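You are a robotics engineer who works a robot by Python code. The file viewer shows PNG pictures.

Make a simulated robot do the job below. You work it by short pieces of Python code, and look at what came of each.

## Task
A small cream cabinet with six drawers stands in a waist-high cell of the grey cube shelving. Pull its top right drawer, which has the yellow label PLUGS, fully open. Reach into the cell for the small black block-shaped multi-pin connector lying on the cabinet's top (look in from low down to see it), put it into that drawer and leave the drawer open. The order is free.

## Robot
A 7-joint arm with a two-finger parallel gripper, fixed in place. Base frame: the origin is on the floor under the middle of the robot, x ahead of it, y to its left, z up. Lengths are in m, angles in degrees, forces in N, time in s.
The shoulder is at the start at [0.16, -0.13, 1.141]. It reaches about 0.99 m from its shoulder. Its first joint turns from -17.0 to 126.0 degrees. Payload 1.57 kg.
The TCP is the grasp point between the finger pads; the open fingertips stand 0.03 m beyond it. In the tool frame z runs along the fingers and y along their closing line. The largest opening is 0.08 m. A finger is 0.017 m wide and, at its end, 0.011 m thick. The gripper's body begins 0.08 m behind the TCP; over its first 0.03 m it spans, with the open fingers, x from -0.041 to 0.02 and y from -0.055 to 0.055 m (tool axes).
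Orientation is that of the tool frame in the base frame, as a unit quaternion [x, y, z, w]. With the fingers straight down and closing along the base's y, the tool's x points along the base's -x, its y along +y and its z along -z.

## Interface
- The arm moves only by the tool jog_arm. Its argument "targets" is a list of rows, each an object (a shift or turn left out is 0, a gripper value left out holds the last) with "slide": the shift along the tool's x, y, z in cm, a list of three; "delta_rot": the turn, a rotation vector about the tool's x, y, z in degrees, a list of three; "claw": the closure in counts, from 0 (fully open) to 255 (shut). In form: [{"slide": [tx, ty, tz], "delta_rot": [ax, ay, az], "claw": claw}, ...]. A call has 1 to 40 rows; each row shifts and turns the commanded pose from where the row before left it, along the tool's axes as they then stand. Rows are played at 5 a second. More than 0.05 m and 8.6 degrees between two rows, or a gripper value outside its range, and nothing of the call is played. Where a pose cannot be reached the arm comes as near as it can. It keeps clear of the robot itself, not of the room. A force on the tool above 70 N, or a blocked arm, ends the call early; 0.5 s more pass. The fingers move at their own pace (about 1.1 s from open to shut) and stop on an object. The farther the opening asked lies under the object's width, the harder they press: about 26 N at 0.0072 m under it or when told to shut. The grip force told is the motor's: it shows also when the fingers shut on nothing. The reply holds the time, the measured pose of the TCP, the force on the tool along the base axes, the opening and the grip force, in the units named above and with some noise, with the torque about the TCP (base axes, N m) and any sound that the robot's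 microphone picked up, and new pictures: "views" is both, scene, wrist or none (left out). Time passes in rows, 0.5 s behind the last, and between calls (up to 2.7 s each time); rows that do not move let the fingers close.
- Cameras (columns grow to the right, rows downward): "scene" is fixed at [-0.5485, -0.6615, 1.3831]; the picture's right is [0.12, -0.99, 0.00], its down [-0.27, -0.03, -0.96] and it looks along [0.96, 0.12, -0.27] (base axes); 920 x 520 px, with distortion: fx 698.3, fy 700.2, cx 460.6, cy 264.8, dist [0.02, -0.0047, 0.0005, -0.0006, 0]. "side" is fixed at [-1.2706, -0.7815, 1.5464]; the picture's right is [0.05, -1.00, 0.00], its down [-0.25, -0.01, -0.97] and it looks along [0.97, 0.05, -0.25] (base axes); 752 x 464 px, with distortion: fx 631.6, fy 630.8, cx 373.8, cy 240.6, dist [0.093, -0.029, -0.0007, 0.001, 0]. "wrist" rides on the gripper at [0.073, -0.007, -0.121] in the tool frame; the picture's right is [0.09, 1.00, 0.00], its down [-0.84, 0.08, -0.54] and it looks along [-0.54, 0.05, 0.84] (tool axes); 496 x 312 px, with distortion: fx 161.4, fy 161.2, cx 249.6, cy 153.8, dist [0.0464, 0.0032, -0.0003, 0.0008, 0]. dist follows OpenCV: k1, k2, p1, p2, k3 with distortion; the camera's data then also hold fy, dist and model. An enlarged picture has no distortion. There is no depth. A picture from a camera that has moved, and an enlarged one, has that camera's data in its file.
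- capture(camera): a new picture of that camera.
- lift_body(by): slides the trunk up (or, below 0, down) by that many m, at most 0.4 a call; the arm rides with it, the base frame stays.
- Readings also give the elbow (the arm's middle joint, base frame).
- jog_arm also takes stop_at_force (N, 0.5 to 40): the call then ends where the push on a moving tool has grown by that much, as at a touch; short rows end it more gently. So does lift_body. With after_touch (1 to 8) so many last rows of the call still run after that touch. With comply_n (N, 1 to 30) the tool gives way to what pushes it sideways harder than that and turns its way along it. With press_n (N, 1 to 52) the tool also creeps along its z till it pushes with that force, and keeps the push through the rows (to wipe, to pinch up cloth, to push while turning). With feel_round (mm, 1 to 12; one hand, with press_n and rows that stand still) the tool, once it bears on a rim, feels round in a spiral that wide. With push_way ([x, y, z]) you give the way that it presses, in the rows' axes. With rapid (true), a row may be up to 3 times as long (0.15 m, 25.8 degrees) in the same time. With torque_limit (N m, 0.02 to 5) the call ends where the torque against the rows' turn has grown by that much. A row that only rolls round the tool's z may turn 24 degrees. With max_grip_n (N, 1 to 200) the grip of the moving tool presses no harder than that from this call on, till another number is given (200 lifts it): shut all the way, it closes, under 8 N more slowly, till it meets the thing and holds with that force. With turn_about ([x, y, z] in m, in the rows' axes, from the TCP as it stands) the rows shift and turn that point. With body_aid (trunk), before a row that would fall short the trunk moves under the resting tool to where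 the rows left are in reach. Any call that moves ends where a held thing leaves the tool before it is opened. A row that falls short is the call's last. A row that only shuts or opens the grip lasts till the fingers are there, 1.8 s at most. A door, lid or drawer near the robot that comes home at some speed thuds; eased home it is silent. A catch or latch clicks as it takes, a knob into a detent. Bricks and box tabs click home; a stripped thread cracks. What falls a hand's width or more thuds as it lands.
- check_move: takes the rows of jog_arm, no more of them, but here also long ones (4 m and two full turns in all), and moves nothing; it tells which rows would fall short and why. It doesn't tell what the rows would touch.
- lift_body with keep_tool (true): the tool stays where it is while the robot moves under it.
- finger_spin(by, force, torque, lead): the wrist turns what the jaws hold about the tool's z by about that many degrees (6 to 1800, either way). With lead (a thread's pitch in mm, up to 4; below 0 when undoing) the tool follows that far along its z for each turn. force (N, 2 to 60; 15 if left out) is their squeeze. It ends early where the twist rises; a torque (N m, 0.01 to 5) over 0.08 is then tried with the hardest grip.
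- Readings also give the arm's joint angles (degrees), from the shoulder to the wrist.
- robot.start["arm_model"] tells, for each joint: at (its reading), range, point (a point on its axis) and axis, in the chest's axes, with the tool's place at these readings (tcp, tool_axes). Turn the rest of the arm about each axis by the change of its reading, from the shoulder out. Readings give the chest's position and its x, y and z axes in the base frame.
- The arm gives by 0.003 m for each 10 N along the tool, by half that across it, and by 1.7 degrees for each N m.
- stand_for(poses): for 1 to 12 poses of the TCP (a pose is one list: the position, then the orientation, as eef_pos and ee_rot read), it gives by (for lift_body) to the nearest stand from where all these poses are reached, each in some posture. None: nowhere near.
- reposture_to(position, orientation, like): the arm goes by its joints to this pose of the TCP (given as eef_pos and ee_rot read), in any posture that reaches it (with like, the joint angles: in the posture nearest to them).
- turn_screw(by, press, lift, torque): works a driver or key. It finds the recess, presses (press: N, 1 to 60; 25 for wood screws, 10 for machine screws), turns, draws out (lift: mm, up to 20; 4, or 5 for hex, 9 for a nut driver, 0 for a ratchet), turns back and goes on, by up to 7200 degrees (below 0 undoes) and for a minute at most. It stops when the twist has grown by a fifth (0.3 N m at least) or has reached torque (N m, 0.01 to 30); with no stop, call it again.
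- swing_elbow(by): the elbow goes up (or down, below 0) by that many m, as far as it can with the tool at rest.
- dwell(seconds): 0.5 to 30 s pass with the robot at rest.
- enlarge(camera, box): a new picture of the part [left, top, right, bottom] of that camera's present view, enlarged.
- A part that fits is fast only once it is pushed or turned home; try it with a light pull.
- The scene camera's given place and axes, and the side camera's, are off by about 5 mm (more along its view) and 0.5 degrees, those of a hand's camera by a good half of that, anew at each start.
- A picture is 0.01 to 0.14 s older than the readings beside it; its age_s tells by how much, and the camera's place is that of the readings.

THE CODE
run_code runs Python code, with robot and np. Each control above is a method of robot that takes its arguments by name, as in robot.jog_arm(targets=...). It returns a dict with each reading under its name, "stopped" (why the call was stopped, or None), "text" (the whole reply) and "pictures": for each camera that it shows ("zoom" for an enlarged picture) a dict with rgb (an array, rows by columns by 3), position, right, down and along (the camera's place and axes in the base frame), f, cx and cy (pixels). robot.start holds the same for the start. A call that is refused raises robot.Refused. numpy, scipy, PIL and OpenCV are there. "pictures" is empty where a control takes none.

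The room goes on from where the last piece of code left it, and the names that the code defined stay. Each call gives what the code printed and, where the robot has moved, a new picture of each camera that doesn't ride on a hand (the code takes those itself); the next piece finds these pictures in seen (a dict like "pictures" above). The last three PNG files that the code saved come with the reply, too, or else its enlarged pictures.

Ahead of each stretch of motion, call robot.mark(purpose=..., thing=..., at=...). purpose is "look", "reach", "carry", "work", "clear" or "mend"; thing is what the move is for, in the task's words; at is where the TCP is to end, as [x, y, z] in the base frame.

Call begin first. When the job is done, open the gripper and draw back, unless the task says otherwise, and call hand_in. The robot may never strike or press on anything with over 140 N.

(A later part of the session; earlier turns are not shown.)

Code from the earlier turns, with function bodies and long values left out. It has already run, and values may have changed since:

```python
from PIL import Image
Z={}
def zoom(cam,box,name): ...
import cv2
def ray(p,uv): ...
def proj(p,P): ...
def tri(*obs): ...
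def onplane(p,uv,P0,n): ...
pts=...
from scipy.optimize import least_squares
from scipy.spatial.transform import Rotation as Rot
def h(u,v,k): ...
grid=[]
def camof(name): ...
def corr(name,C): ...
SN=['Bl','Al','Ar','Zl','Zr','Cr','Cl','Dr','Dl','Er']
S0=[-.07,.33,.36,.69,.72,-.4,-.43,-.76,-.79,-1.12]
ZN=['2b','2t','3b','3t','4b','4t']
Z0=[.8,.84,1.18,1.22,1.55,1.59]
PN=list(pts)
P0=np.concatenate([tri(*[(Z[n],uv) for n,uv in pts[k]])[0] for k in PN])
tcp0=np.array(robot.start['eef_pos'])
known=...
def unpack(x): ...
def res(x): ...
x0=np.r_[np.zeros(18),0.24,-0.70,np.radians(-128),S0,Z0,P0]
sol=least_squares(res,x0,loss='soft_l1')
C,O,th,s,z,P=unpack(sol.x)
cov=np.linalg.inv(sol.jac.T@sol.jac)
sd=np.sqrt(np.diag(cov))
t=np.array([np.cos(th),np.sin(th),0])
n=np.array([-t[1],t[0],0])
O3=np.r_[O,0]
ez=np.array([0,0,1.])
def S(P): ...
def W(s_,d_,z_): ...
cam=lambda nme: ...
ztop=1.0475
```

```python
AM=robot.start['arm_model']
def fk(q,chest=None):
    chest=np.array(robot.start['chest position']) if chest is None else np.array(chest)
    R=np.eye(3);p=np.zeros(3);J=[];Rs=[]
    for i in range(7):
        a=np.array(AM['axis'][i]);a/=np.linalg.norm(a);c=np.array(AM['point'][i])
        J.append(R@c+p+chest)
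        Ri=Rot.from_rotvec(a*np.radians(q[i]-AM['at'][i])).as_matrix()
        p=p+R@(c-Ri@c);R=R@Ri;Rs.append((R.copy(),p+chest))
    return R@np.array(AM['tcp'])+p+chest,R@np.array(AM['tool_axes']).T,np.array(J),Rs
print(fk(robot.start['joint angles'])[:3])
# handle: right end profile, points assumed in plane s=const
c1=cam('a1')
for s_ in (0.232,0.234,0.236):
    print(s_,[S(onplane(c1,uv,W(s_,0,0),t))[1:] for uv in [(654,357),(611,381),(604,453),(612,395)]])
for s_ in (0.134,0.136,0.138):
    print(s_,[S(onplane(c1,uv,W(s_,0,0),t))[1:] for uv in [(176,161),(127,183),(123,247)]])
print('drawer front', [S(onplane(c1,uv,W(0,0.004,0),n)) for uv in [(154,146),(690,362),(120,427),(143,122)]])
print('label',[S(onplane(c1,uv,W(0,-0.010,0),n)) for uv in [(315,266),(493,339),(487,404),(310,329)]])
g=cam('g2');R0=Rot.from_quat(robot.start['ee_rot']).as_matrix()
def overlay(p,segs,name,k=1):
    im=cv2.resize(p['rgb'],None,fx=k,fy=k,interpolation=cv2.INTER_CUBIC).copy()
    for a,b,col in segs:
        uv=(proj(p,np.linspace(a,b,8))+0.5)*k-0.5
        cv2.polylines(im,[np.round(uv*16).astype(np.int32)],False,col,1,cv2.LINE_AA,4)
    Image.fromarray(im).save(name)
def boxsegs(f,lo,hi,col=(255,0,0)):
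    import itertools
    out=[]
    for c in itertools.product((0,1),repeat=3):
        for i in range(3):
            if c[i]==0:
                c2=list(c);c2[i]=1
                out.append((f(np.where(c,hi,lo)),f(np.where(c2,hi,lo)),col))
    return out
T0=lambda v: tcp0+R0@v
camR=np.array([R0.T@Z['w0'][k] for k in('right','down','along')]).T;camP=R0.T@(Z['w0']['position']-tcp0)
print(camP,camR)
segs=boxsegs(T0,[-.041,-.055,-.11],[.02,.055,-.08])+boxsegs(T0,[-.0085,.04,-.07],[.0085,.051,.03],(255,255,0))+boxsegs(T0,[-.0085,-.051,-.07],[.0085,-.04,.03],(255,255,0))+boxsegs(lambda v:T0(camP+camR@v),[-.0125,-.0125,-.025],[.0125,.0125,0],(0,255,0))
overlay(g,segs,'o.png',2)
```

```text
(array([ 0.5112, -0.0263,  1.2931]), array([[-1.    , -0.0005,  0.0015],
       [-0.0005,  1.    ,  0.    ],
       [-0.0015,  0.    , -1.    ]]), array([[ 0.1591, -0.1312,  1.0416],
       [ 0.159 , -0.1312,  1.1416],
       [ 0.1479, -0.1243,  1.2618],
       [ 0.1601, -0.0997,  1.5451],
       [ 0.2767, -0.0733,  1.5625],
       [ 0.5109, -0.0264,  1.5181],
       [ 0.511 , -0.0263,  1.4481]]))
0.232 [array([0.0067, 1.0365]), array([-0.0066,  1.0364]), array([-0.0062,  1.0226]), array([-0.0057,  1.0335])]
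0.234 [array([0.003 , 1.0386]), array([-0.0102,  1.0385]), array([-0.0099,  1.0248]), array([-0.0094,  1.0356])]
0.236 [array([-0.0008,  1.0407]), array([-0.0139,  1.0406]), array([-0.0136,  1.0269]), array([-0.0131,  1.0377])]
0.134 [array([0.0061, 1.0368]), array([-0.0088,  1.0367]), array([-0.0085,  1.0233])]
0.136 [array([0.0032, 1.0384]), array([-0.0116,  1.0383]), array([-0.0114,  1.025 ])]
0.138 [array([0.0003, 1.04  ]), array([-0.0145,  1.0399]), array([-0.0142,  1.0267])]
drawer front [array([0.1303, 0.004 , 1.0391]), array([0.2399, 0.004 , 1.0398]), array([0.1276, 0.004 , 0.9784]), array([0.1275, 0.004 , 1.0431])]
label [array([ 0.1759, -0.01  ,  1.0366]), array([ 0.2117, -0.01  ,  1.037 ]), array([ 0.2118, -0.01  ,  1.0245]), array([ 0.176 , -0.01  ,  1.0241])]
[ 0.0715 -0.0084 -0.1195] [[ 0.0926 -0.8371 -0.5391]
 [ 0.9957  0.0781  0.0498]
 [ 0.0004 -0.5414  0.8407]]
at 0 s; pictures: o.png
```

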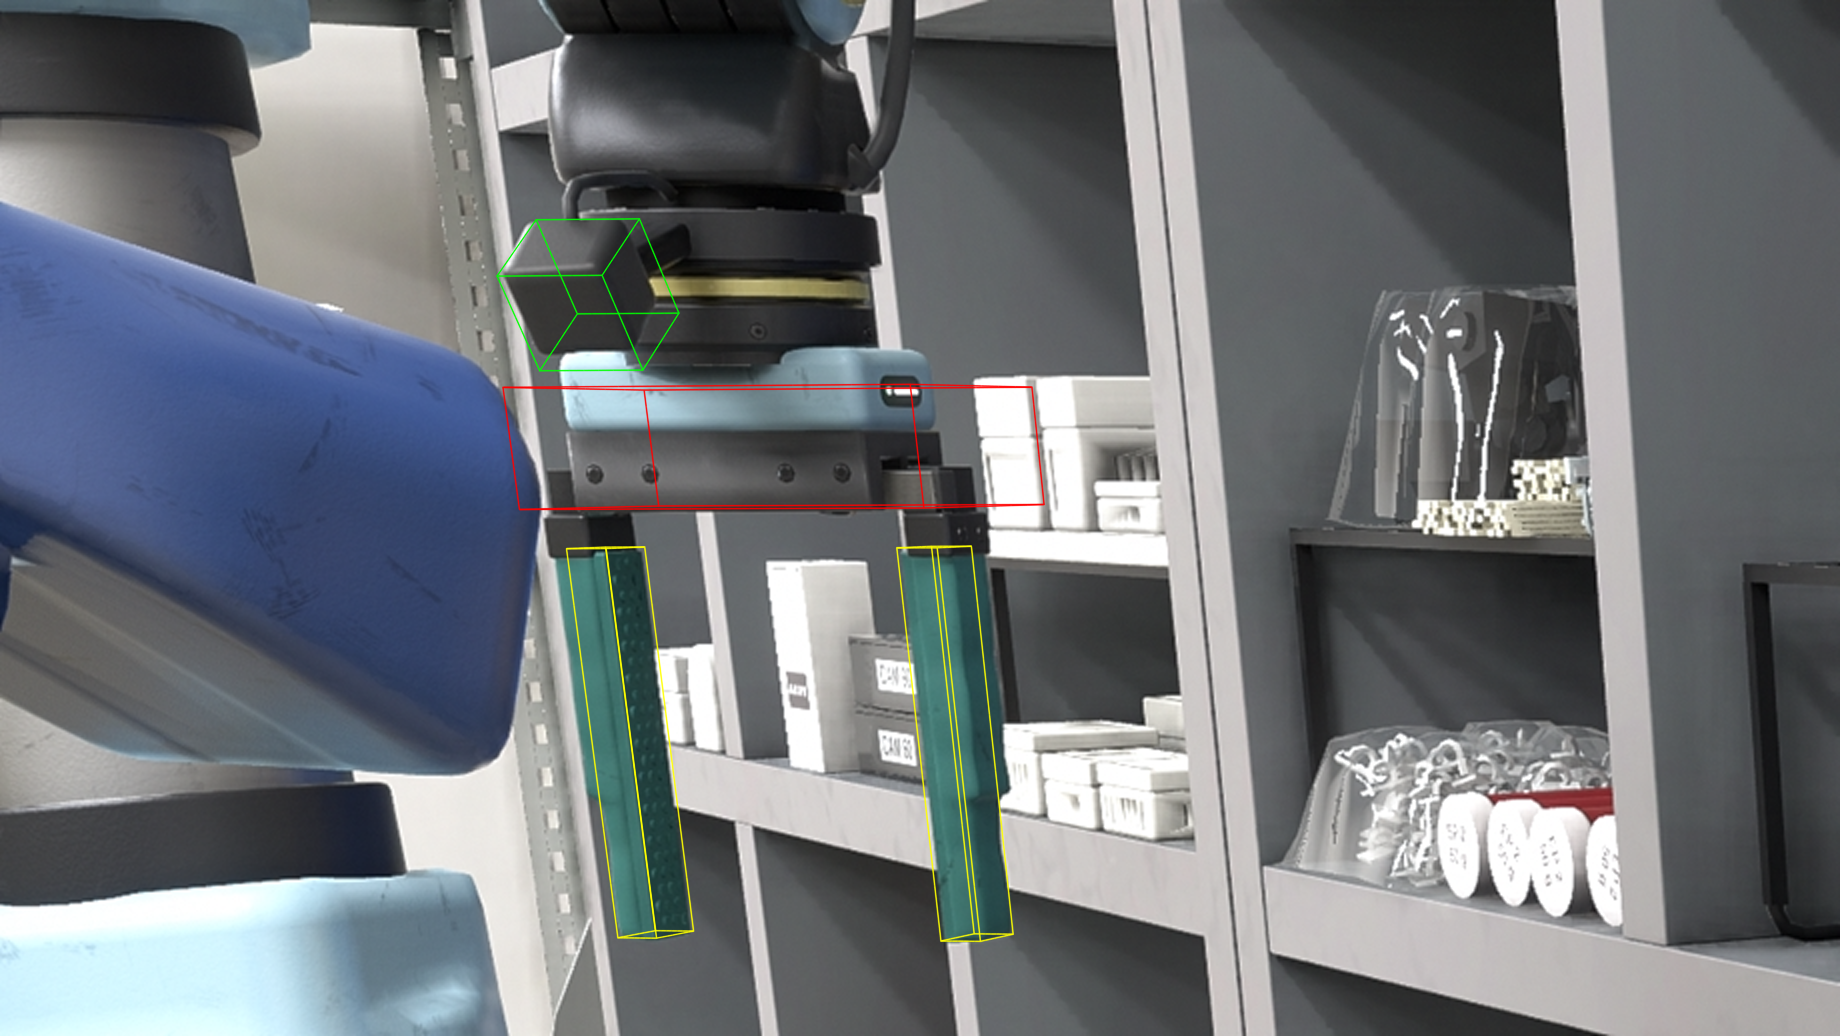

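```python
from scipy.spatial.transform import Slerp, RotationSpline
from scipy.interpolate import CubicSpline, PchipInterpolator
def ori(pitch=0,yaw=0,roll=0):
    # pitch down from level, yaw to the left of the cell's axis, roll 0 = camera below
    B=np.array([-ez,-t,n]).T
    return Rot.from_rotvec(ez*np.radians(yaw))*Rot.from_matrix(B)*Rot.from_euler('y',pitch,degrees=True)*Rot.from_euler('z',roll,degrees=True)
cmd=[np.array(robot.start['eef_pos']),Rot.from_quat(robot.start['ee_rot'])]
def torows(poses,start,claws=None):
    p,R=start;rows=[]
    for i,(p2,R2) in enumerate(poses):
        r={'slide':[float(v) for v in R.inv().apply(p2-p)*100],'delta_rot':[float(v) for v in (R.inv()*R2).as_rotvec(degrees=True)]}
        if claws is not None and claws[i] is not None: r['claw']=int(round(claws[i]))
        rows.append(r);p,R=p2,R2
    return rows
def path(way,step=0.035,ang=6.5,N=None,ease=True):
    Ps=np.array([w_[0] for w_ in way]);Rs=Rot.concatenate([w_[1] for w_ in way])
    L=np.r_[0,np.cumsum([max(np.linalg.norm(Ps[i+1]-Ps[i])/step,np.degrees((Rs[i].inv()*Rs[i+1]).magnitude())/ang,1e-3) for i in range(len(way)-1)])]
    fp=CubicSpline(L,Ps,bc_type='natural');fr=RotationSpline(L,Rs)
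    u=np.linspace(0,L[-1],400);pp=fp(u);rr=fr(u)
    c=np.r_[0,np.cumsum(np.maximum(np.linalg.norm(np.diff(pp,axis=0),axis=1)/step,np.degrees((rr[:-1].inv()*rr[1:]).magnitude())/ang))]
    if N is None: N=int(np.ceil(c[-1]))+(2 if ease else 0)
    wts=np.ones(N)
    if ease and N>=4: wts[0]=wts[-1]=1/3;wts[1]=wts[-2]=2/3
    uu=np.interp(np.cumsum(wts)/wts.sum()*c[-1],c,u)
    return [(fp(x),fr(x)) for x in uu]
lo_,hi_=np.array(AM['range']).T
def ik(p,R,q0,chest=None):
    def f(q):
        a,b,_,_=fk(q,chest)
        return np.r_[(a-p)*1000,(R.inv()*Rot.from_matrix(b)).as_rotvec()*300,(q-q0)*0.05]
    r=least_squares(f,np.clip(q0,lo_+.01,hi_-.01),bounds=(lo_,hi_));return r.x,np.abs(r.fun[:6]).max()
print(S(cmd[0]),S([.16,-.13,1.141]))
for roll in (90,-90):
    print('roll',roll,'x along t',ori(0,0,roll).apply([1,0,0])@t)
    way=[cmd,(W(-0.33,-0.17,1.20),ori(66,25,roll*0.28)),(W(0.02,-0.155,1.08),ori(25,8,roll*0.72)),(W(0.1845,-0.09,1.031),ori(0,0,roll))]
    ps=path(way)
    ex=[(W(0.1845,d_,1.031),ori(0,0,roll)) for d_ in(-0.03,-0.08,-0.13,-0.17,-0.2,-0.23)]
    q=np.array(robot.start['joint angles'])
    for i,(p_,R_) in enumerate(ps+ex):
        q,e=ik(p_,R_,q)
        if i%3==0 or i>=len(ps)-1: print(i,S(p_),np.round(q),round(e,2),S(fk(q)[2][3]))
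    print(robot.check_move(targets=torows(ps+ex,cmd))['text'])
```

```text
[-0.6371 -0.3212  1.2922] [-0.3134 -0.496   1.141 ]
roll 90 x along t -1.0
0 [-0.6277 -0.3149  1.2896] [ 33.  -7.  43. 106.   5.  78.  11.] 0.0 [-0.3331 -0.5237  1.5448]
3 [-0.5524 -0.2662  1.2681] [ 38. -15.  32. 117.   9.  70.   3.] 0.0 [-0.3229 -0.5713  1.5391]
6 [-0.4649 -0.2169  1.2424] [ 35. -18.  13. 126.   7.  59.   1.] 0.08 [-0.3051 -0.5845  1.5364]
9 [-0.3723 -0.1801  1.2138] [ 39. -18.  -0. 133.  10.  48.  -6.] 3.17 [-0.3025 -0.5828  1.5368]
12 [-0.2753 -0.1633  1.1815] [ 51. -17. -10. 140.  25.  36. -26.] 0.01 [-0.3137 -0.5772  1.5381]
15 [-0.1773 -0.1621  1.1475] [ 50. -10. -34. 143.  55.  33. -60.] 0.03 [-0.2927 -0.5335  1.5441]
18 [-0.0795 -0.1638  1.1133] [ 63.  10. -44. 141.  84.  56. -88.] 0.01 [-0.2552 -0.4103  1.5331]
21 [ 0.0148 -0.156   1.0817] [ 80.  30. -40. 132.  96.  79. -88.] 0.01 [-0.1595 -0.3221  1.4738]
24 [ 0.102  -0.129   1.0548] [ 92.  45. -31. 118. 107.  92. -77.] 0.0 [-0.0735 -0.298   1.402 ]
27 [ 0.1754 -0.0946  1.0336] [ 99.  56. -22. 104. 117.  95. -64.] 0.0 [-0.0185 -0.2989  1.3388]
28 [ 0.1845 -0.09    1.031 ] [ 99.  57. -21. 102. 119.  95. -62.] 0.0 [-0.0129 -0.2996  1.331 ]
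29 [ 0.1845 -0.03    1.031 ] [ 96.  58. -18.  97. 123.  90. -60.] 0.0 [-0.0235 -0.2776  1.3232]
30 [ 0.1845 -0.08    1.031 ] [ 99.  57. -20. 101. 119.  94. -62.] 0.0 [-0.0146 -0.2961  1.3301]
31 [ 0.1845 -0.13    1.031 ] [102.  56. -22. 105. 116.  99. -64.] 0.0 [-0.0049 -0.3154  1.3339]
32 [ 0.1845 -0.17    1.031 ] [105.  56. -24. 107. 112. 103. -65.] 0.0 [ 0.0035 -0.3317  1.335 ]
33 [ 0.1845 -0.2     1.031 ] [107.  56. -26. 108. 110. 105. -66.] 0.0 [ 0.01   -0.3444  1.3347]
34 [ 0.1845 -0.23    1.031 ] [109.  57. -27. 108. 107. 108. -67.] 0.0 [ 0.0166 -0.3577  1.3335]
would fall short: row 8, 9, 10, 11, 12, 13, 14, 15, 16, 17, 18, 19, 20 (row 8: joint 2 at its end (1 is at the shoulder); short by 0.012 m and 2.0 degrees; another posture of the arm reaches the last pose; with body_aid the robot looks for a place from which the rows are in reach)
roll -90 x along t 1.0000000000000002
0 [-0.6279 -0.3151  1.2896] [ 33.  -7.  43. 106.   5.  78.   9.] 0.0 [-0.3333 -0.5229  1.5449]
3 [-0.554  -0.2672  1.2686] [ 36. -15.  31. 117.   6.  70.  -8.] 0.01 [-0.3204 -0.5676  1.5398]
6 [-0.4681 -0.2184  1.2435] [ 35. -18.  15. 126.   6.  59. -25.] 0.03 [-0.3055 -0.5848  1.5364]
9 [-0.3775 -0.1815  1.2155] [ 37. -18.  -0. 132.   9.  48. -46.] 3.42 [-0.3    -0.5825  1.5368]
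12 [-0.2824 -0.1641  1.1839] [ 51. -17.  -9. 139.  24.  37. -84.] 0.02 [-0.3136 -0.5787  1.5377]
15 [-0.1862 -0.1629  1.1505] [  43.  -11.  -38.  143.   50.   33. -135.] 0.04 [-0.2863 -0.5442  1.5426]
18 [-0.0901 -0.1651  1.1168] [ 124.    5.   23.  137.   69.   46. -172.] 20.71 [-0.2462 -0.4673  1.5399]
21 [ 0.0062 -0.1577  1.0845] [ 124.   19.   20.  120.   62.   48. -172.] 78.52 [-0.1513 -0.4511  1.5104]
24 [ 0.0982 -0.1299  1.056 ] [ 124.   35.   23.   99.   55.   47. -172.] 133.37 [-0.0574 -0.4312  1.4496]
27 [ 0.1748 -0.0947  1.0338] [ 124.  145.  147.  105. -120.   51. -114.] 112.46 [-0.0616 -0.4257  0.8314]
28 [ 0.1845 -0.09    1.031 ] [ 124.  144.  147.  100. -114.   48. -121.] 109.1 [-0.0566 -0.4247  0.8357]
29 [ 0.1845 -0.03    1.031 ] [ 124.  140.  147.   93. -103.   48. -130.] 58.75 [-0.037  -0.4209  0.8542]
30 [ 0.1845 -0.08    1.031 ] [ 124.  143.  147.   98. -112.   47. -123.] 100.59 [-0.0521 -0.4238  0.8398]
31 [ 0.1845 -0.13    1.031 ] [ 124.  148.  147.  109. -127.   49. -111.] 141.39 [-0.0786 -0.429   0.8177]
32 [ 0.1845 -0.17    1.031 ] [ 124.  152.  147.  118. -139.   53. -102.] 169.11 [-0.1028 -0.4336  0.8007]
33 [ 0.1845 -0.2     1.031 ] [ 124.  155.  147.  124. -147.   57.  -97.] 187.3 [-0.1198 -0.4369  0.7903]
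34 [ 0.1845 -0.23    1.031 ] [ 124.  155.  147.  129. -151.   63.  -93.] 203.3 [-0.1198 -0.4369  0.7903]
would fall short: row 8, 9, 10, 11, 12, 13, 14, 15, 16, 17, 18, 19, 20, 21, 22, 23, 24, 25, 26, 27, 28, 29, 30, 31, 32, 33, 34, 35 (row 8: joint 2 at its end (1 is at the shoulder); short by 0.011 m and 1.0 degrees; another posture of the arm reaches the last pose; with body_aid the robot looks for a place from which the rows are in reach)
at 0 s; pictures: scene, side
```

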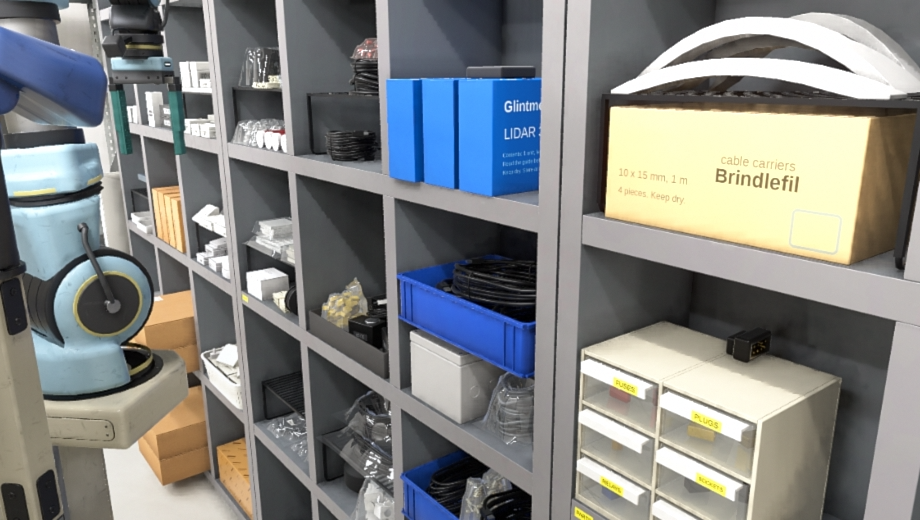

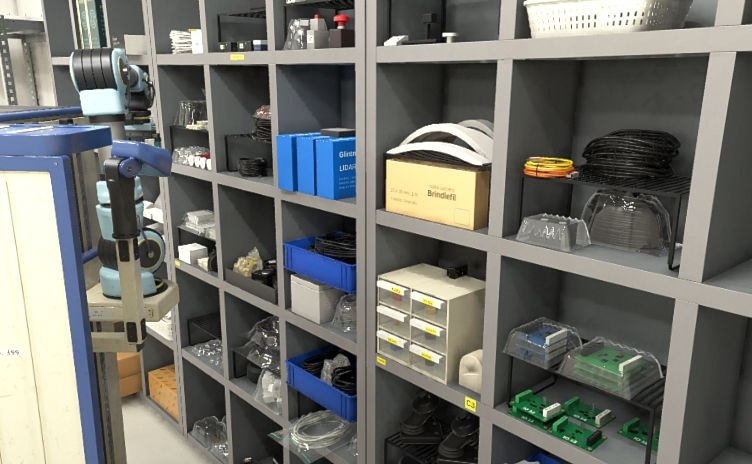

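```python
for a,b in [((795,548),(568,487)),((1055,652),(703,535)),((774,158),(553,270)),((985,160),(667,280))]:
    X,e=tri((cam('scene'),h(*a,2)),(cam('side'),h(*b,2)));print(S(X),e)
def show(ps,q,every=3,chest=None):
    for i,(p_,R_) in enumerate(ps):
        q,e=ik(p_,R_,q,chest)
        if i%every==0 or i==len(ps)-1:
            J=fk(q,chest)[2];print(i,np.round(S(p_),3),np.round(q),round(e,1),'elb',np.round(S(J[3]),2),'wr',np.round(S(J[5]),2))
    return q
pre=(W(0.1845,-0.085,1.031),ori(0,0,90))
way=[cmd,(W(-0.33,-0.145,1.17),ori(85,0,8)),(W(-0.02,-0.145,1.07),ori(48,0,48)),pre]
ps=path(way)
q=show(ps,np.array(robot.start['joint angles']))
ex=[(W(0.1845,d_,1.031),ori(0,0,90)) for d_ in(-0.03,-0.17,-0.21)]
ex+=[(W(0.17,-0.18,1.12),ori(15,0,50)),(W(0.15,0.0,1.13),ori(20,5,0)),(W(0.14,0.125,1.072),ori(20,5,0)),(W(0.15,-0.03,1.13),ori(20,5,0)),(W(0.185,-0.06,1.02),ori(45,0,0))]
show(ex,q,1)
print(len(ps),robot.check_move(targets=torows(ps+ex,cmd)))
```

```text
[-0.421  -0.001   1.0512] [0.0016, 0.0016]
[-0.0944 -0.002   1.0499] [0.0025, 0.0025]
[-0.4348 -0.0022  1.3775] [0.0001, 0.0001]
[-0.2203  0.0406  1.3765] [0.0001, 0.0001]
0 [-0.628 -0.314  1.289] [ 33.  -7.  44. 106.   5.  79.  11.] 0.0 elb [-0.33 -0.52  1.55] wr [-0.63 -0.31  1.51]
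3 [-0.559 -0.259  1.26 ] [ 39.  -9.  36. 113.   5.  74.   9.] 0.0 elb [-0.33 -0.53  1.54] wr [-0.56 -0.26  1.48]
6 [-0.477 -0.203  1.226] [ 46.  -8.  28. 119.   3.  69.  10.] 0.0 elb [-0.33 -0.52  1.55] wr [-0.48 -0.2   1.45]
9 [-0.388 -0.161  1.191] [ 54.  -6.  20. 123.   1.  61.  10.] 0.0 elb [-0.33 -0.5   1.55] wr [-0.39 -0.17  1.42]
12 [-0.291 -0.14   1.156] [ 61.  -5.  12. 128.   2.  48.   8.] 0.0 elb [-0.32 -0.49  1.55] wr [-0.29 -0.17  1.38]
15 [-0.192 -0.138  1.122] [ 69.  -3.   1. 134.  13.  32.  -6.] 0.0 elb [-0.3  -0.48  1.55] wr [-0.19 -0.21  1.34]
18 [-0.092 -0.143  1.091] [ 82.   4.  -6. 137.  56.  25. -54.] 0.0 elb [-0.27 -0.44  1.54] wr [-0.09 -0.26  1.28]
21 [ 0.001 -0.144  1.065] [ 96.  18.  -9. 133.  89.  40. -85.] 0.0 elb [-0.19 -0.4   1.51] wr [ 0.   -0.3   1.22]
24 [ 0.073 -0.132  1.048] [105.  31.  -8. 124.  96.  59. -85.] 0.0 elb [-0.1  -0.38  1.47] wr [ 0.08 -0.33  1.16]
27 [ 0.132 -0.111  1.038] [112.  44.  -3. 113. 101.  72. -78.] 0.0 elb [-0.03 -0.38  1.41] wr [ 0.14 -0.33  1.1 ]
30 [ 0.179 -0.088  1.032] [116.  54.   2. 103. 107.  79. -69.] 0.0 elb [ 0.02 -0.38  1.35] wr [ 0.18 -0.31  1.04]
31 [ 0.184 -0.085  1.031] [117.  55.   3. 102. 108.  80. -68.] 0.0 elb [ 0.02 -0.38  1.34] wr [ 0.18 -0.31  1.03]
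0 [ 0.184 -0.03   1.031] [113.  56.   5.  97. 111.  76. -67.] 0.0 elb [ 0.02 -0.36  1.33] wr [ 0.18 -0.26  1.03]
1 [ 0.184 -0.17   1.031] [123.  53.  -1. 107. 101.  86. -70.] 0.0 elb [ 0.03 -0.42  1.35] wr [ 0.18 -0.39  1.03]
2 [ 0.184 -0.21   1.031] [124.  53.  -5. 108.  99.  91. -70.] 0.0 elb [ 0.03 -0.43  1.35] wr [ 0.18 -0.43  1.03]
3 [ 0.17 -0.18  1.12] [116.  35. -10. 112.  94.  76. -94.] 0.0 elb [-0.06 -0.42  1.45] wr [ 0.17 -0.4   1.18]
4 [ 0.15 -0.    1.13] [ 100.   38.   -7.   97.   96.   61. -131.] 0.0 elb [-0.08 -0.34  1.43] wr [ 0.17 -0.21  1.21]
5 [0.14  0.125 1.072] [  92.   51.   -3.   82.  101.   52. -130.] 0.0 elb [-0.06 -0.27  1.37] wr [ 0.16 -0.09  1.15]
6 [ 0.15 -0.03  1.13] [ 101.   37.   -8.  100.   95.   64. -133.] 0.0 elb [-0.08 -0.35  1.44] wr [ 0.17 -0.24  1.21]
7 [ 0.185 -0.06   1.02 ] [  93.   43.  -18.   95.   80.   50. -119.] 0.0 elb [-0.08 -0.3   1.41] wr [ 0.18 -0.22  1.18]
32 {'stopped': None, 'text': 'every row is in reach', 'every row is in reach': '', 'pictures': {}}
at 0 s; pictures: scene, side
```

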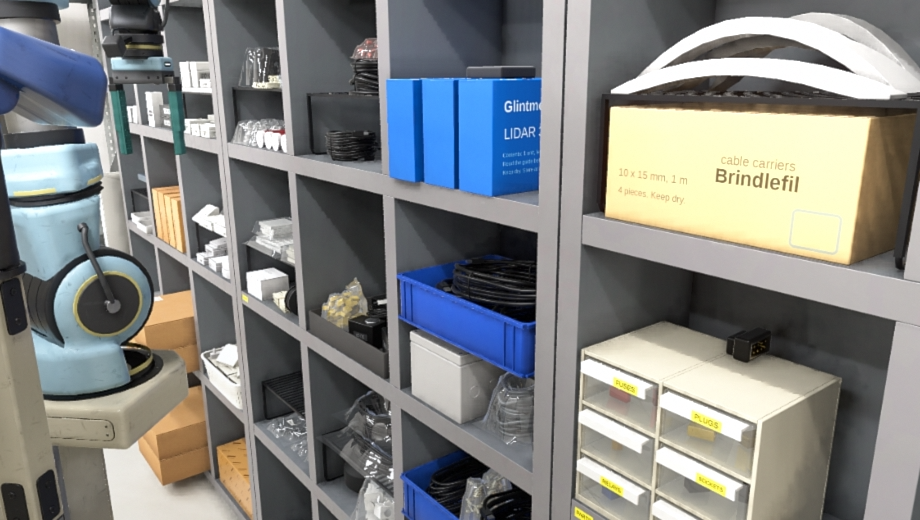

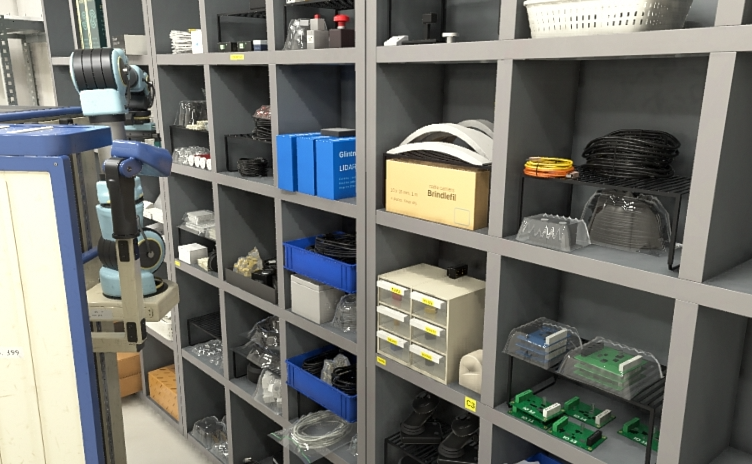

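```python
log=[]
def go(ps,claws=None,**kw):
    global cmd
    r=robot.jog_arm(targets=torows(ps,cmd,claws),**kw)
    cmd=[np.array(ps[-1][0]),ps[-1][1]]
    log.append(r)
    print(r['text']);print('stopped',r['stopped'],'S meas',S(r['eef_pos']),'S cmd',S(cmd[0]),'rot err',(cmd[1].inv()*Rot.from_quat(r['ee_rot'])).as_rotvec(degrees=True))
    return r
robot.mark(purpose='reach',thing='handle of the top right drawer PLUGS',at=[float(v) for v in W(0.1845,-0.03,1.031)])
N=len(ps);cl=[np.interp(i,[N-14,N-3],[0,140]) for i in range(N)]
r=go(ps,cl,views='wrist')
Z['w1']=r['pictures']['wrist']
Image.fromarray(Z['w1']['rgb']).resize((1488,936),Image.LANCZOS).save('w1.png')
zoom('scene',[540,350,790,490],'c1');
```

```text
time: 7.5
eef_pos: [0.0974, -0.7733, 1.0303]
ee_rot: [0.654, 0.27, 0.271, 0.653]
wrist_force: [-0.1, 0.1, 0.6]
moment: [0.0, 0.0, 0.01]
grip_width: 0.0358
grip_force: 0.1
joint angles: [112.0, 54.7, -3.4, 101.5, 110.4, 84.0, -66.6]
elbow: [0.0242, -0.4523, 1.3415]
joints allow a turn about the tool's z of: [240.0, -110.0]
trunk travel left (down, up): [-0.716, 0.074]
chest position: [0.1607, 0.0013, 1.1409]
chest axes: [[1.0, 0.0, 0.0], [0.0, 1.0, 0.0005], [0.0, -0.0005, 1.0]]
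stopped None S meas [ 0.1861 -0.0857  1.0303] S cmd [ 0.1845 -0.085   1.031 ] rot err [ 0.0438 -0.067   0.1059]
c1 (518, 920, 3) 2580.2 -292.8 -311.4
at 8 s; pictures: scene, side, w1.png, c1.png
```

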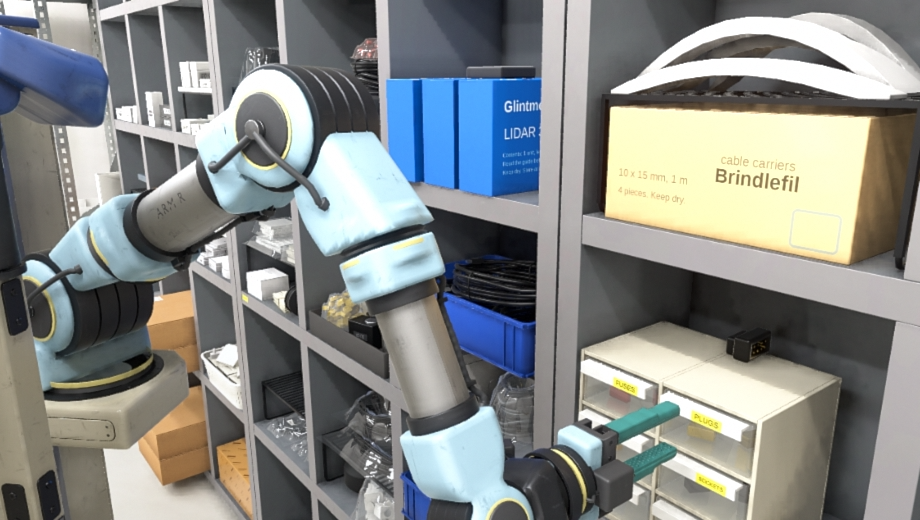

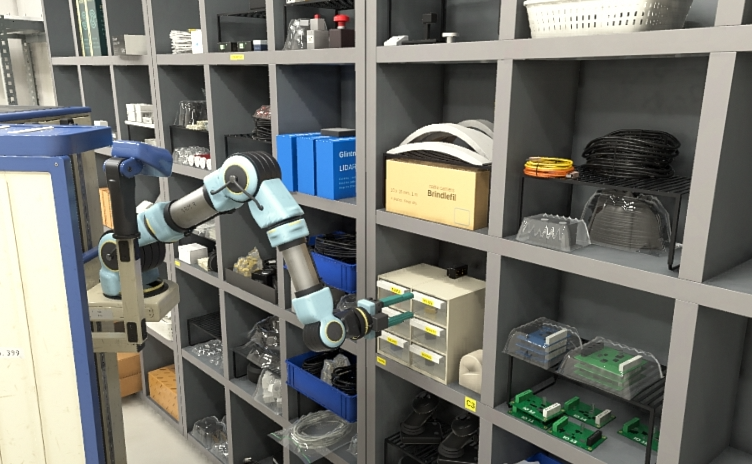

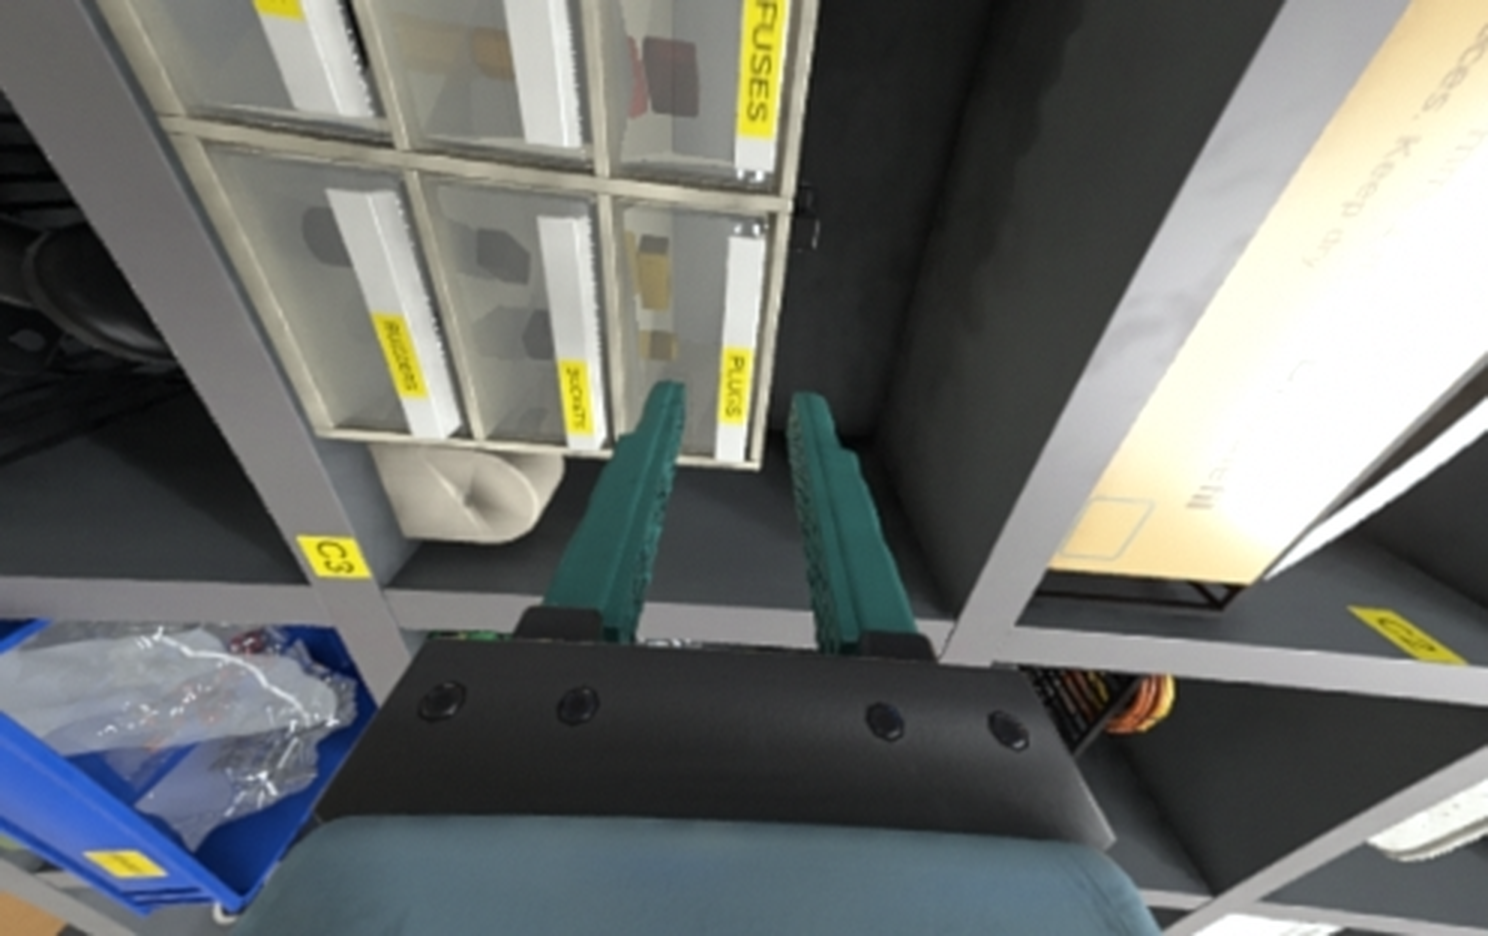

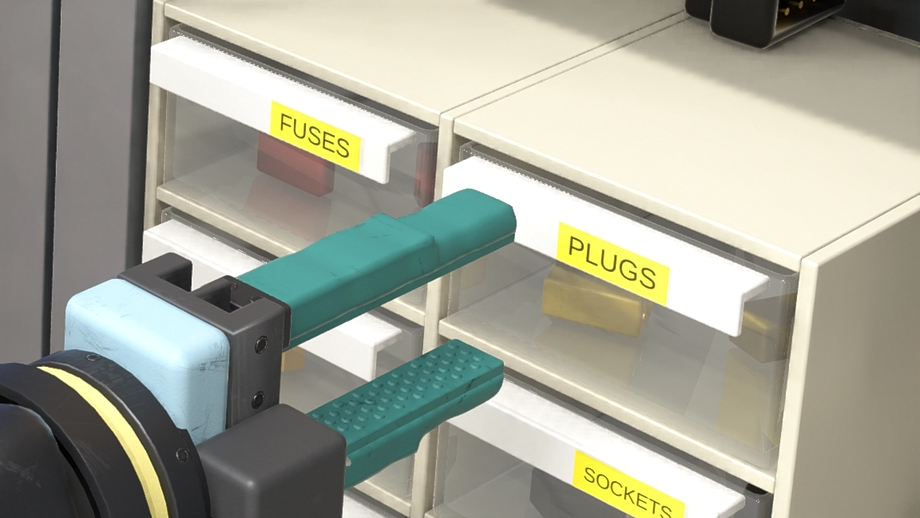

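```python
r1=r
zoom('wrist',[130,45,330,171],'w1z')
def handsegs(p,R,wd):
    T=lambda v: np.array(p)+R.apply(v)
    return boxsegs(T,[-.041,-.015,-.11],[-.015,.015,-.08])+boxsegs(T,[-.0085,wd/2,-.07],[.0085,wd/2+.011,.03],(255,255,0))+boxsegs(T,[-.0085,-wd/2-.011,-.07],[.0085,-wd/2,.03],(255,255,0))+boxsegs(lambda v:T(camP+camR@v),[-.0125,-.0125,-.025],[.0125,.0125,0],(0,255,0))
Wv=lambda v:W(*v)
cabs=boxsegs(Wv,[.004,.003,.8325],[.2463,.1725,1.0475],(0,0,255))+boxsegs(Wv,[.135,-.010,1.0245],[.234,.004,1.038],(255,0,255))+boxsegs(Wv,[.137,.125,1.0475],[.159,.18,1.076],(255,128,0))
hs=handsegs(r['eef_pos'],Rot.from_quat(r['ee_rot']),r['grip_width'])
overlay(cam('w1z'),cabs+hs[12:36],'o1.png',3)
overlay(cam('c1'),cabs+hs,'o2.png',2)
```

```text
w1z (312, 496, 3) 406.3 295.0 268.2
at 8 s; pictures: w1z.png, o1.png, o2.png
```

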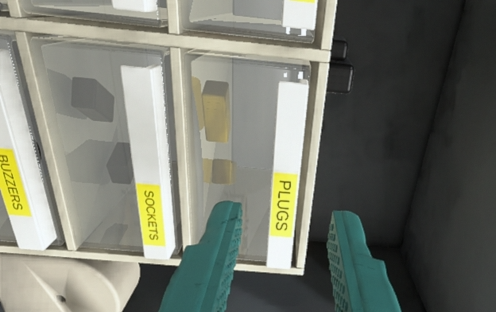

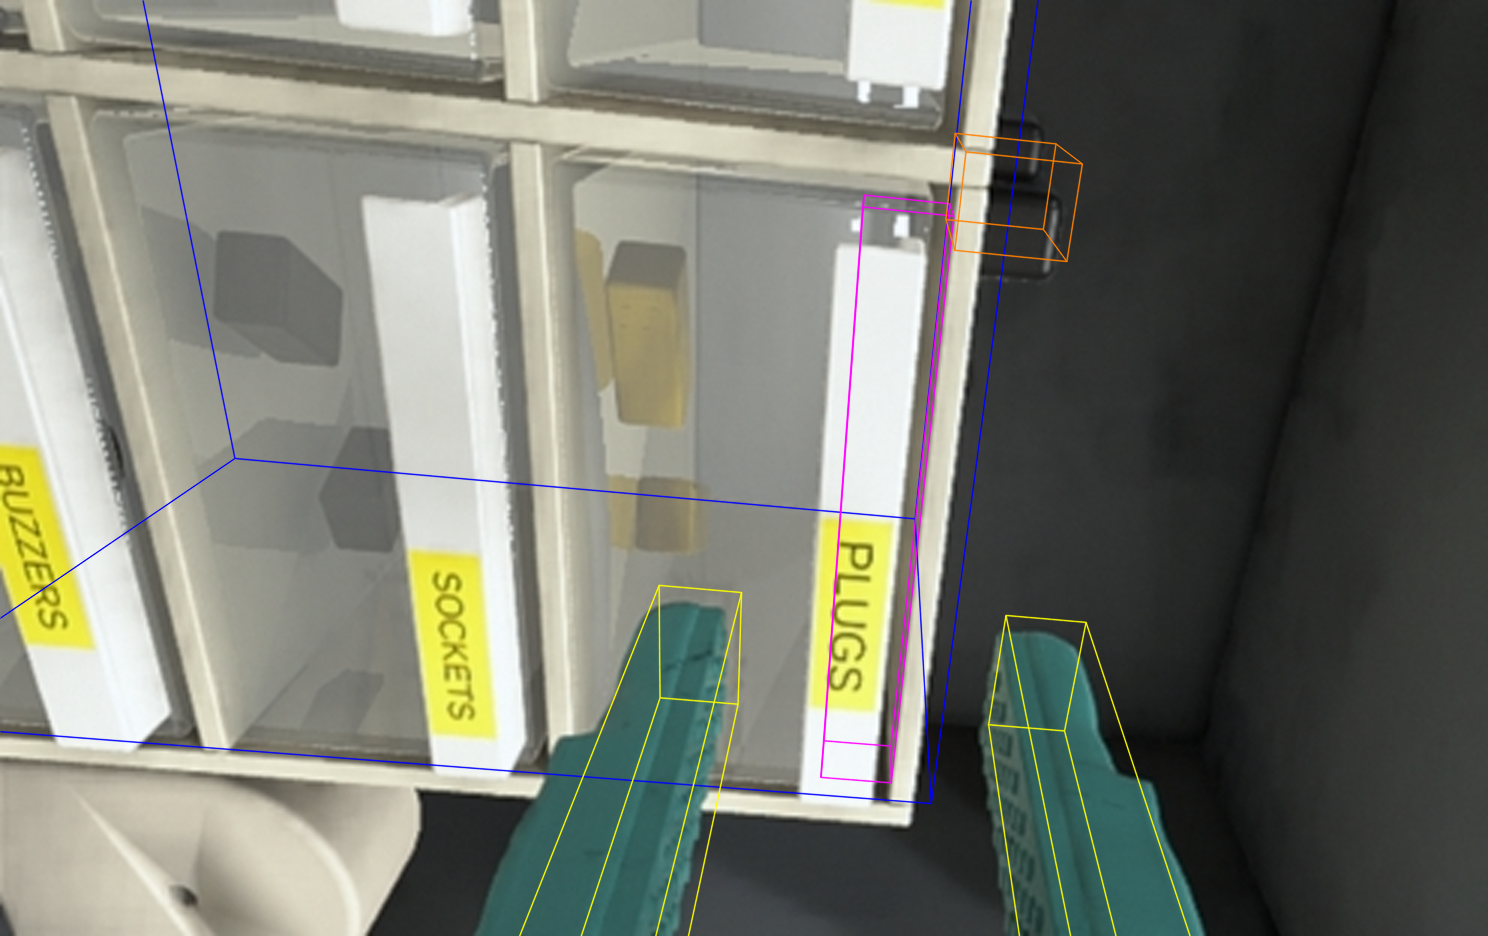

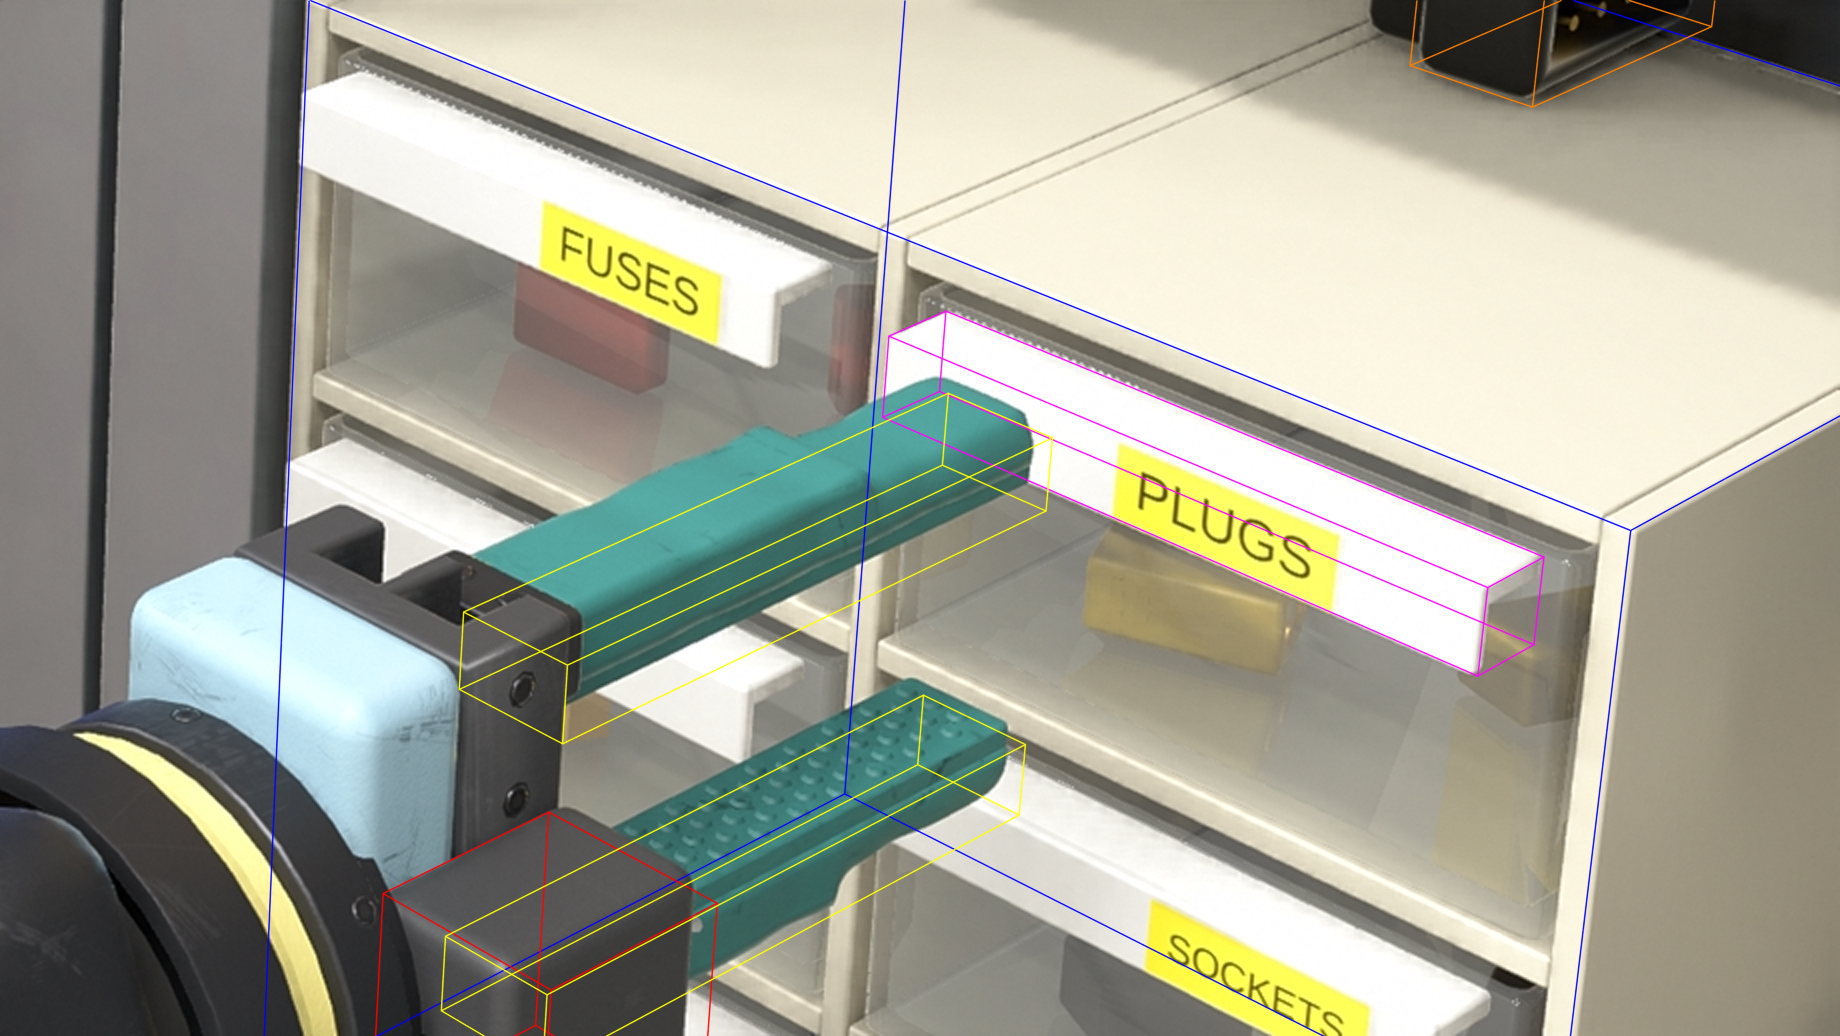

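```python
pts={k:list(v) for k,v in pts.items()}
pts['FR'].append(('w1z',h(910,826,3)))
pts['hTL'].append(('w1z',h(925,251,3)))
pts['hTR'].append(('w1z',h(872,803,3)))
pts['hBR'].append(('w1z',h(800,798,3)))
pts['labTL'].append(('w1z',h(894,521,3)))
pts['labBR'].append(('w1z',h(811,706,3)))
pts['midT']=[('a1',(144,102)),('a3',(244,209)),('w1z',h(990,187,3))]
pts['midB']=[('a1',(120,427)),('a3',(241,367)),('w1z',h(541,146,3))]
for a,b,u,v in [('Al','2t',383,588),('Al','3b',951,622),('Al','3t',1017,625)]: grid.append(('w1',a,b,h(u,v,3)))
PN=list(pts);P0=np.concatenate([tri(*[(cam(n_),uv) for n_,uv in pts[k]])[0] for k in PN])
T1=lambda v: np.array(r1['eef_pos'])+Rot.from_quat(r1['ee_rot']).apply(v)
known+=[('c1',h(908,677,2),T1([.0085,-.0179,.03])),('c1',h(1009,724,2),T1([-.0085,-.0179,.03])),('c1',h(935,374,2),T1([.0085,.0289,.03]))]*2
known+=[('w1z',h(727,604,3),T1([.0085,-.0179,.03])),('w1z',h(994,629,3),T1([.0085,.0179,.03]))]*6
x1=np.r_[sol.x[:37],P0]
sol=least_squares(res,x1,loss='soft_l1')
C,O,th,s,z,P=unpack(sol.x)
cov=np.linalg.inv(sol.jac.T@sol.jac);sd=np.sqrt(np.diag(cov))
print(C,O,sd[18:21],np.degrees(th),{k:round(float(v),4) for k,v in s.items()},{k:round(float(v),4) for k,v in z.items()},sep='\n')
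t=np.array([np.cos(th),np.sin(th),0]);n=np.array([-t[1],t[0],0]);O3=np.r_[O,0]
for k in PN: print(k,P[k],S(P[k]))
print(np.round(sol.fun[100:],1))
print('tcp',S(r1['eef_pos']),S(cmd[0]))
```

```text
[[ 0.0021 -0.0006 -0.0084  0.0033 -0.0062  0.0047]
 [-0.0017 -0.0019 -0.0026 -0.0065 -0.0011 -0.0012]
 [ 0.0037 -0.0012 -0.0025 -0.0022  0.0023  0.0009]]
[ 0.2887 -0.7039]
[0.0012 0.0007 0.0021]
-134.9659524136929
{'Bl': -0.0784, 'Al': 0.3521, 'Ar': 0.3865, 'Zl': 0.7407, 'Zr': 0.7767, 'Cr': -0.4266, 'Cl': -0.4643, 'Dr': -0.8147, 'Dl': -0.8519, 'Er': -1.2071, 'Br': 0.0}
{'2b': 0.7917, '2t': 0.8297, '3b': 1.1834, '3t': 1.2195, '4b': 1.5748, '4t': 1.61}
FL [ 0.2858 -0.7088  1.0462] [0.0055 0.0014 1.0462]
FR [ 0.115  -0.8811  1.0462] [0.2481 0.0024 1.0462]
BL [ 0.405  -0.8284  1.0462] [0.0059 0.1702 1.0462]
hTL [ 0.184  -0.7923  1.0362] [ 0.1366 -0.0116  1.0362]
hTR [ 0.1154 -0.8627  1.0363] [ 0.2348 -0.0104  1.0363]
hBR [ 0.1151 -0.8629  1.0227] [ 0.2351 -0.0105  1.0227]
labTL [ 0.1544 -0.8211  1.0355] [ 0.1778 -0.0122  1.0355]
labBR [ 0.1284 -0.8463  1.0238] [ 0.214  -0.0128  1.0238]
cB [ 0.2623 -0.9048  1.0473] [0.1608 0.1233 1.0473]
cTR [ 0.3016 -0.9396  1.075 ] [0.1576 0.1757 1.075 ]
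postTop [ 0.0416 -0.9537  1.1827] [0.3513 0.0017 1.1827]
midT [ 0.1999 -0.7969  1.0456] [0.1286 0.0029 1.0456]
midB [ 0.1991 -0.7969  0.9768] [0.1291 0.0024 0.9768]
[-0.   0.5 -0.5  0.3  0.1 -0.   2.4  0.  -1.8  0.6 -0.1  0.1  0.1 -0.1
 -0.1  0.2  0.2 -0.   0.5 -0.2  0.2  0.2 -0.1 -0.2 -0.  -0.1 -0.   0.
  0.2  0.1  0.2  0.1 -0.4 -0.1 -0.2 -0.3  0.1  0.2 -0.1 -0.5  0.1 -0.2
  0.   0.3  0.  -0.5  0.1 -0.2 -0.2 -0.   0.4  0.1  0.1  0.1 -0.   0.
  0.  -0.  -0.   0.1  0.1 -0.3 -0.   0.1  0.  -0.2 -0.1  0.   0.1 -0.1
 -0.   0.  -0.1  0.3  0.2 -0.4  0.2 -0.1  0.  -0.6  0.6 -0.9 -1.  -0.6
  0.1 -0.2  0.1 -0.1 -0.1  0.   0.1 -0.2  0.1 -0.1 -0.1  0.   0.   0.
 -0.2 -0.1  0.   0.  -0.2 -0.1  0.   0.  -0.2 -0.1  0.   0.  -0.2 -0.1
  0.   0.  -0.2 -0.1  0.   0.  -0.2 -0.1 -0.   0.  -0.2  0.5 -0.2 -1.2
  0.5 -0.9  0.7 -0.4 -0.5 -0.4 -0.9 -0.2 -0.2  1.2 -0.4 -0.8 -0.5  0.6
  0.2]
tcp [ 0.1843 -0.0863  1.0303] [ 0.1827 -0.0856  1.031 ]
at 8 s; pictures: none, as the robot has not moved
```

```python
gp=(W(0.1852,-0.0305,1.030),ori(0,0,90))
robot.mark(purpose='reach',thing='handle of the top right drawer PLUGS',at=[float(v) for v in gp[0]])
r=go(path([cmd,gp],N=4,ease=False),stop_at_force=5)
zoom('scene',[620,360,790,456],'d1');zoom('wrist',[170,70,330,171],'w2z');zoom('side',[372,262,497,339],'d2');
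```

```text
time: 10.1
eef_pos: [0.137, -0.8141, 1.0301]
ee_rot: [0.654, 0.27, 0.271, 0.652]
wrist_force: [-0.5, -0.1, 0.1]
moment: [0.0, 0.02, -0.01]
grip_width: 0.0358
grip_force: 0.1
joint angles: [108.3, 56.5, -1.1, 96.4, 113.9, 79.1, -64.8]
elbow: [0.0483, -0.4704, 1.3319]
joints allow a turn about the tool's z of: [240.0, -140.0]
trunk travel left (down, up): [-0.716, 0.074]
chest position: [0.1608, 0.0012, 1.1409]
chest axes: [[1.0, 0.0, -0.0001], [0.0, 1.0, 0.0006], [0.0001, -0.0006, 1.0]]
stopped None S meas [ 0.1852 -0.0295  1.0301] S cmd [ 0.1852 -0.0305  1.03  ] rot err [ 0.1187 -0.0313  0.137 ]
d1 (518, 920, 3) 3776.2 -857.5 -511.0
w2z (312, 496, 3) 502.6 246.9 257.8
d2 (459, 752, 3) 3762.0 15.9 -127.2
at 10 s; pictures: scene, side, d1.png, w2z.png, d2.png
```

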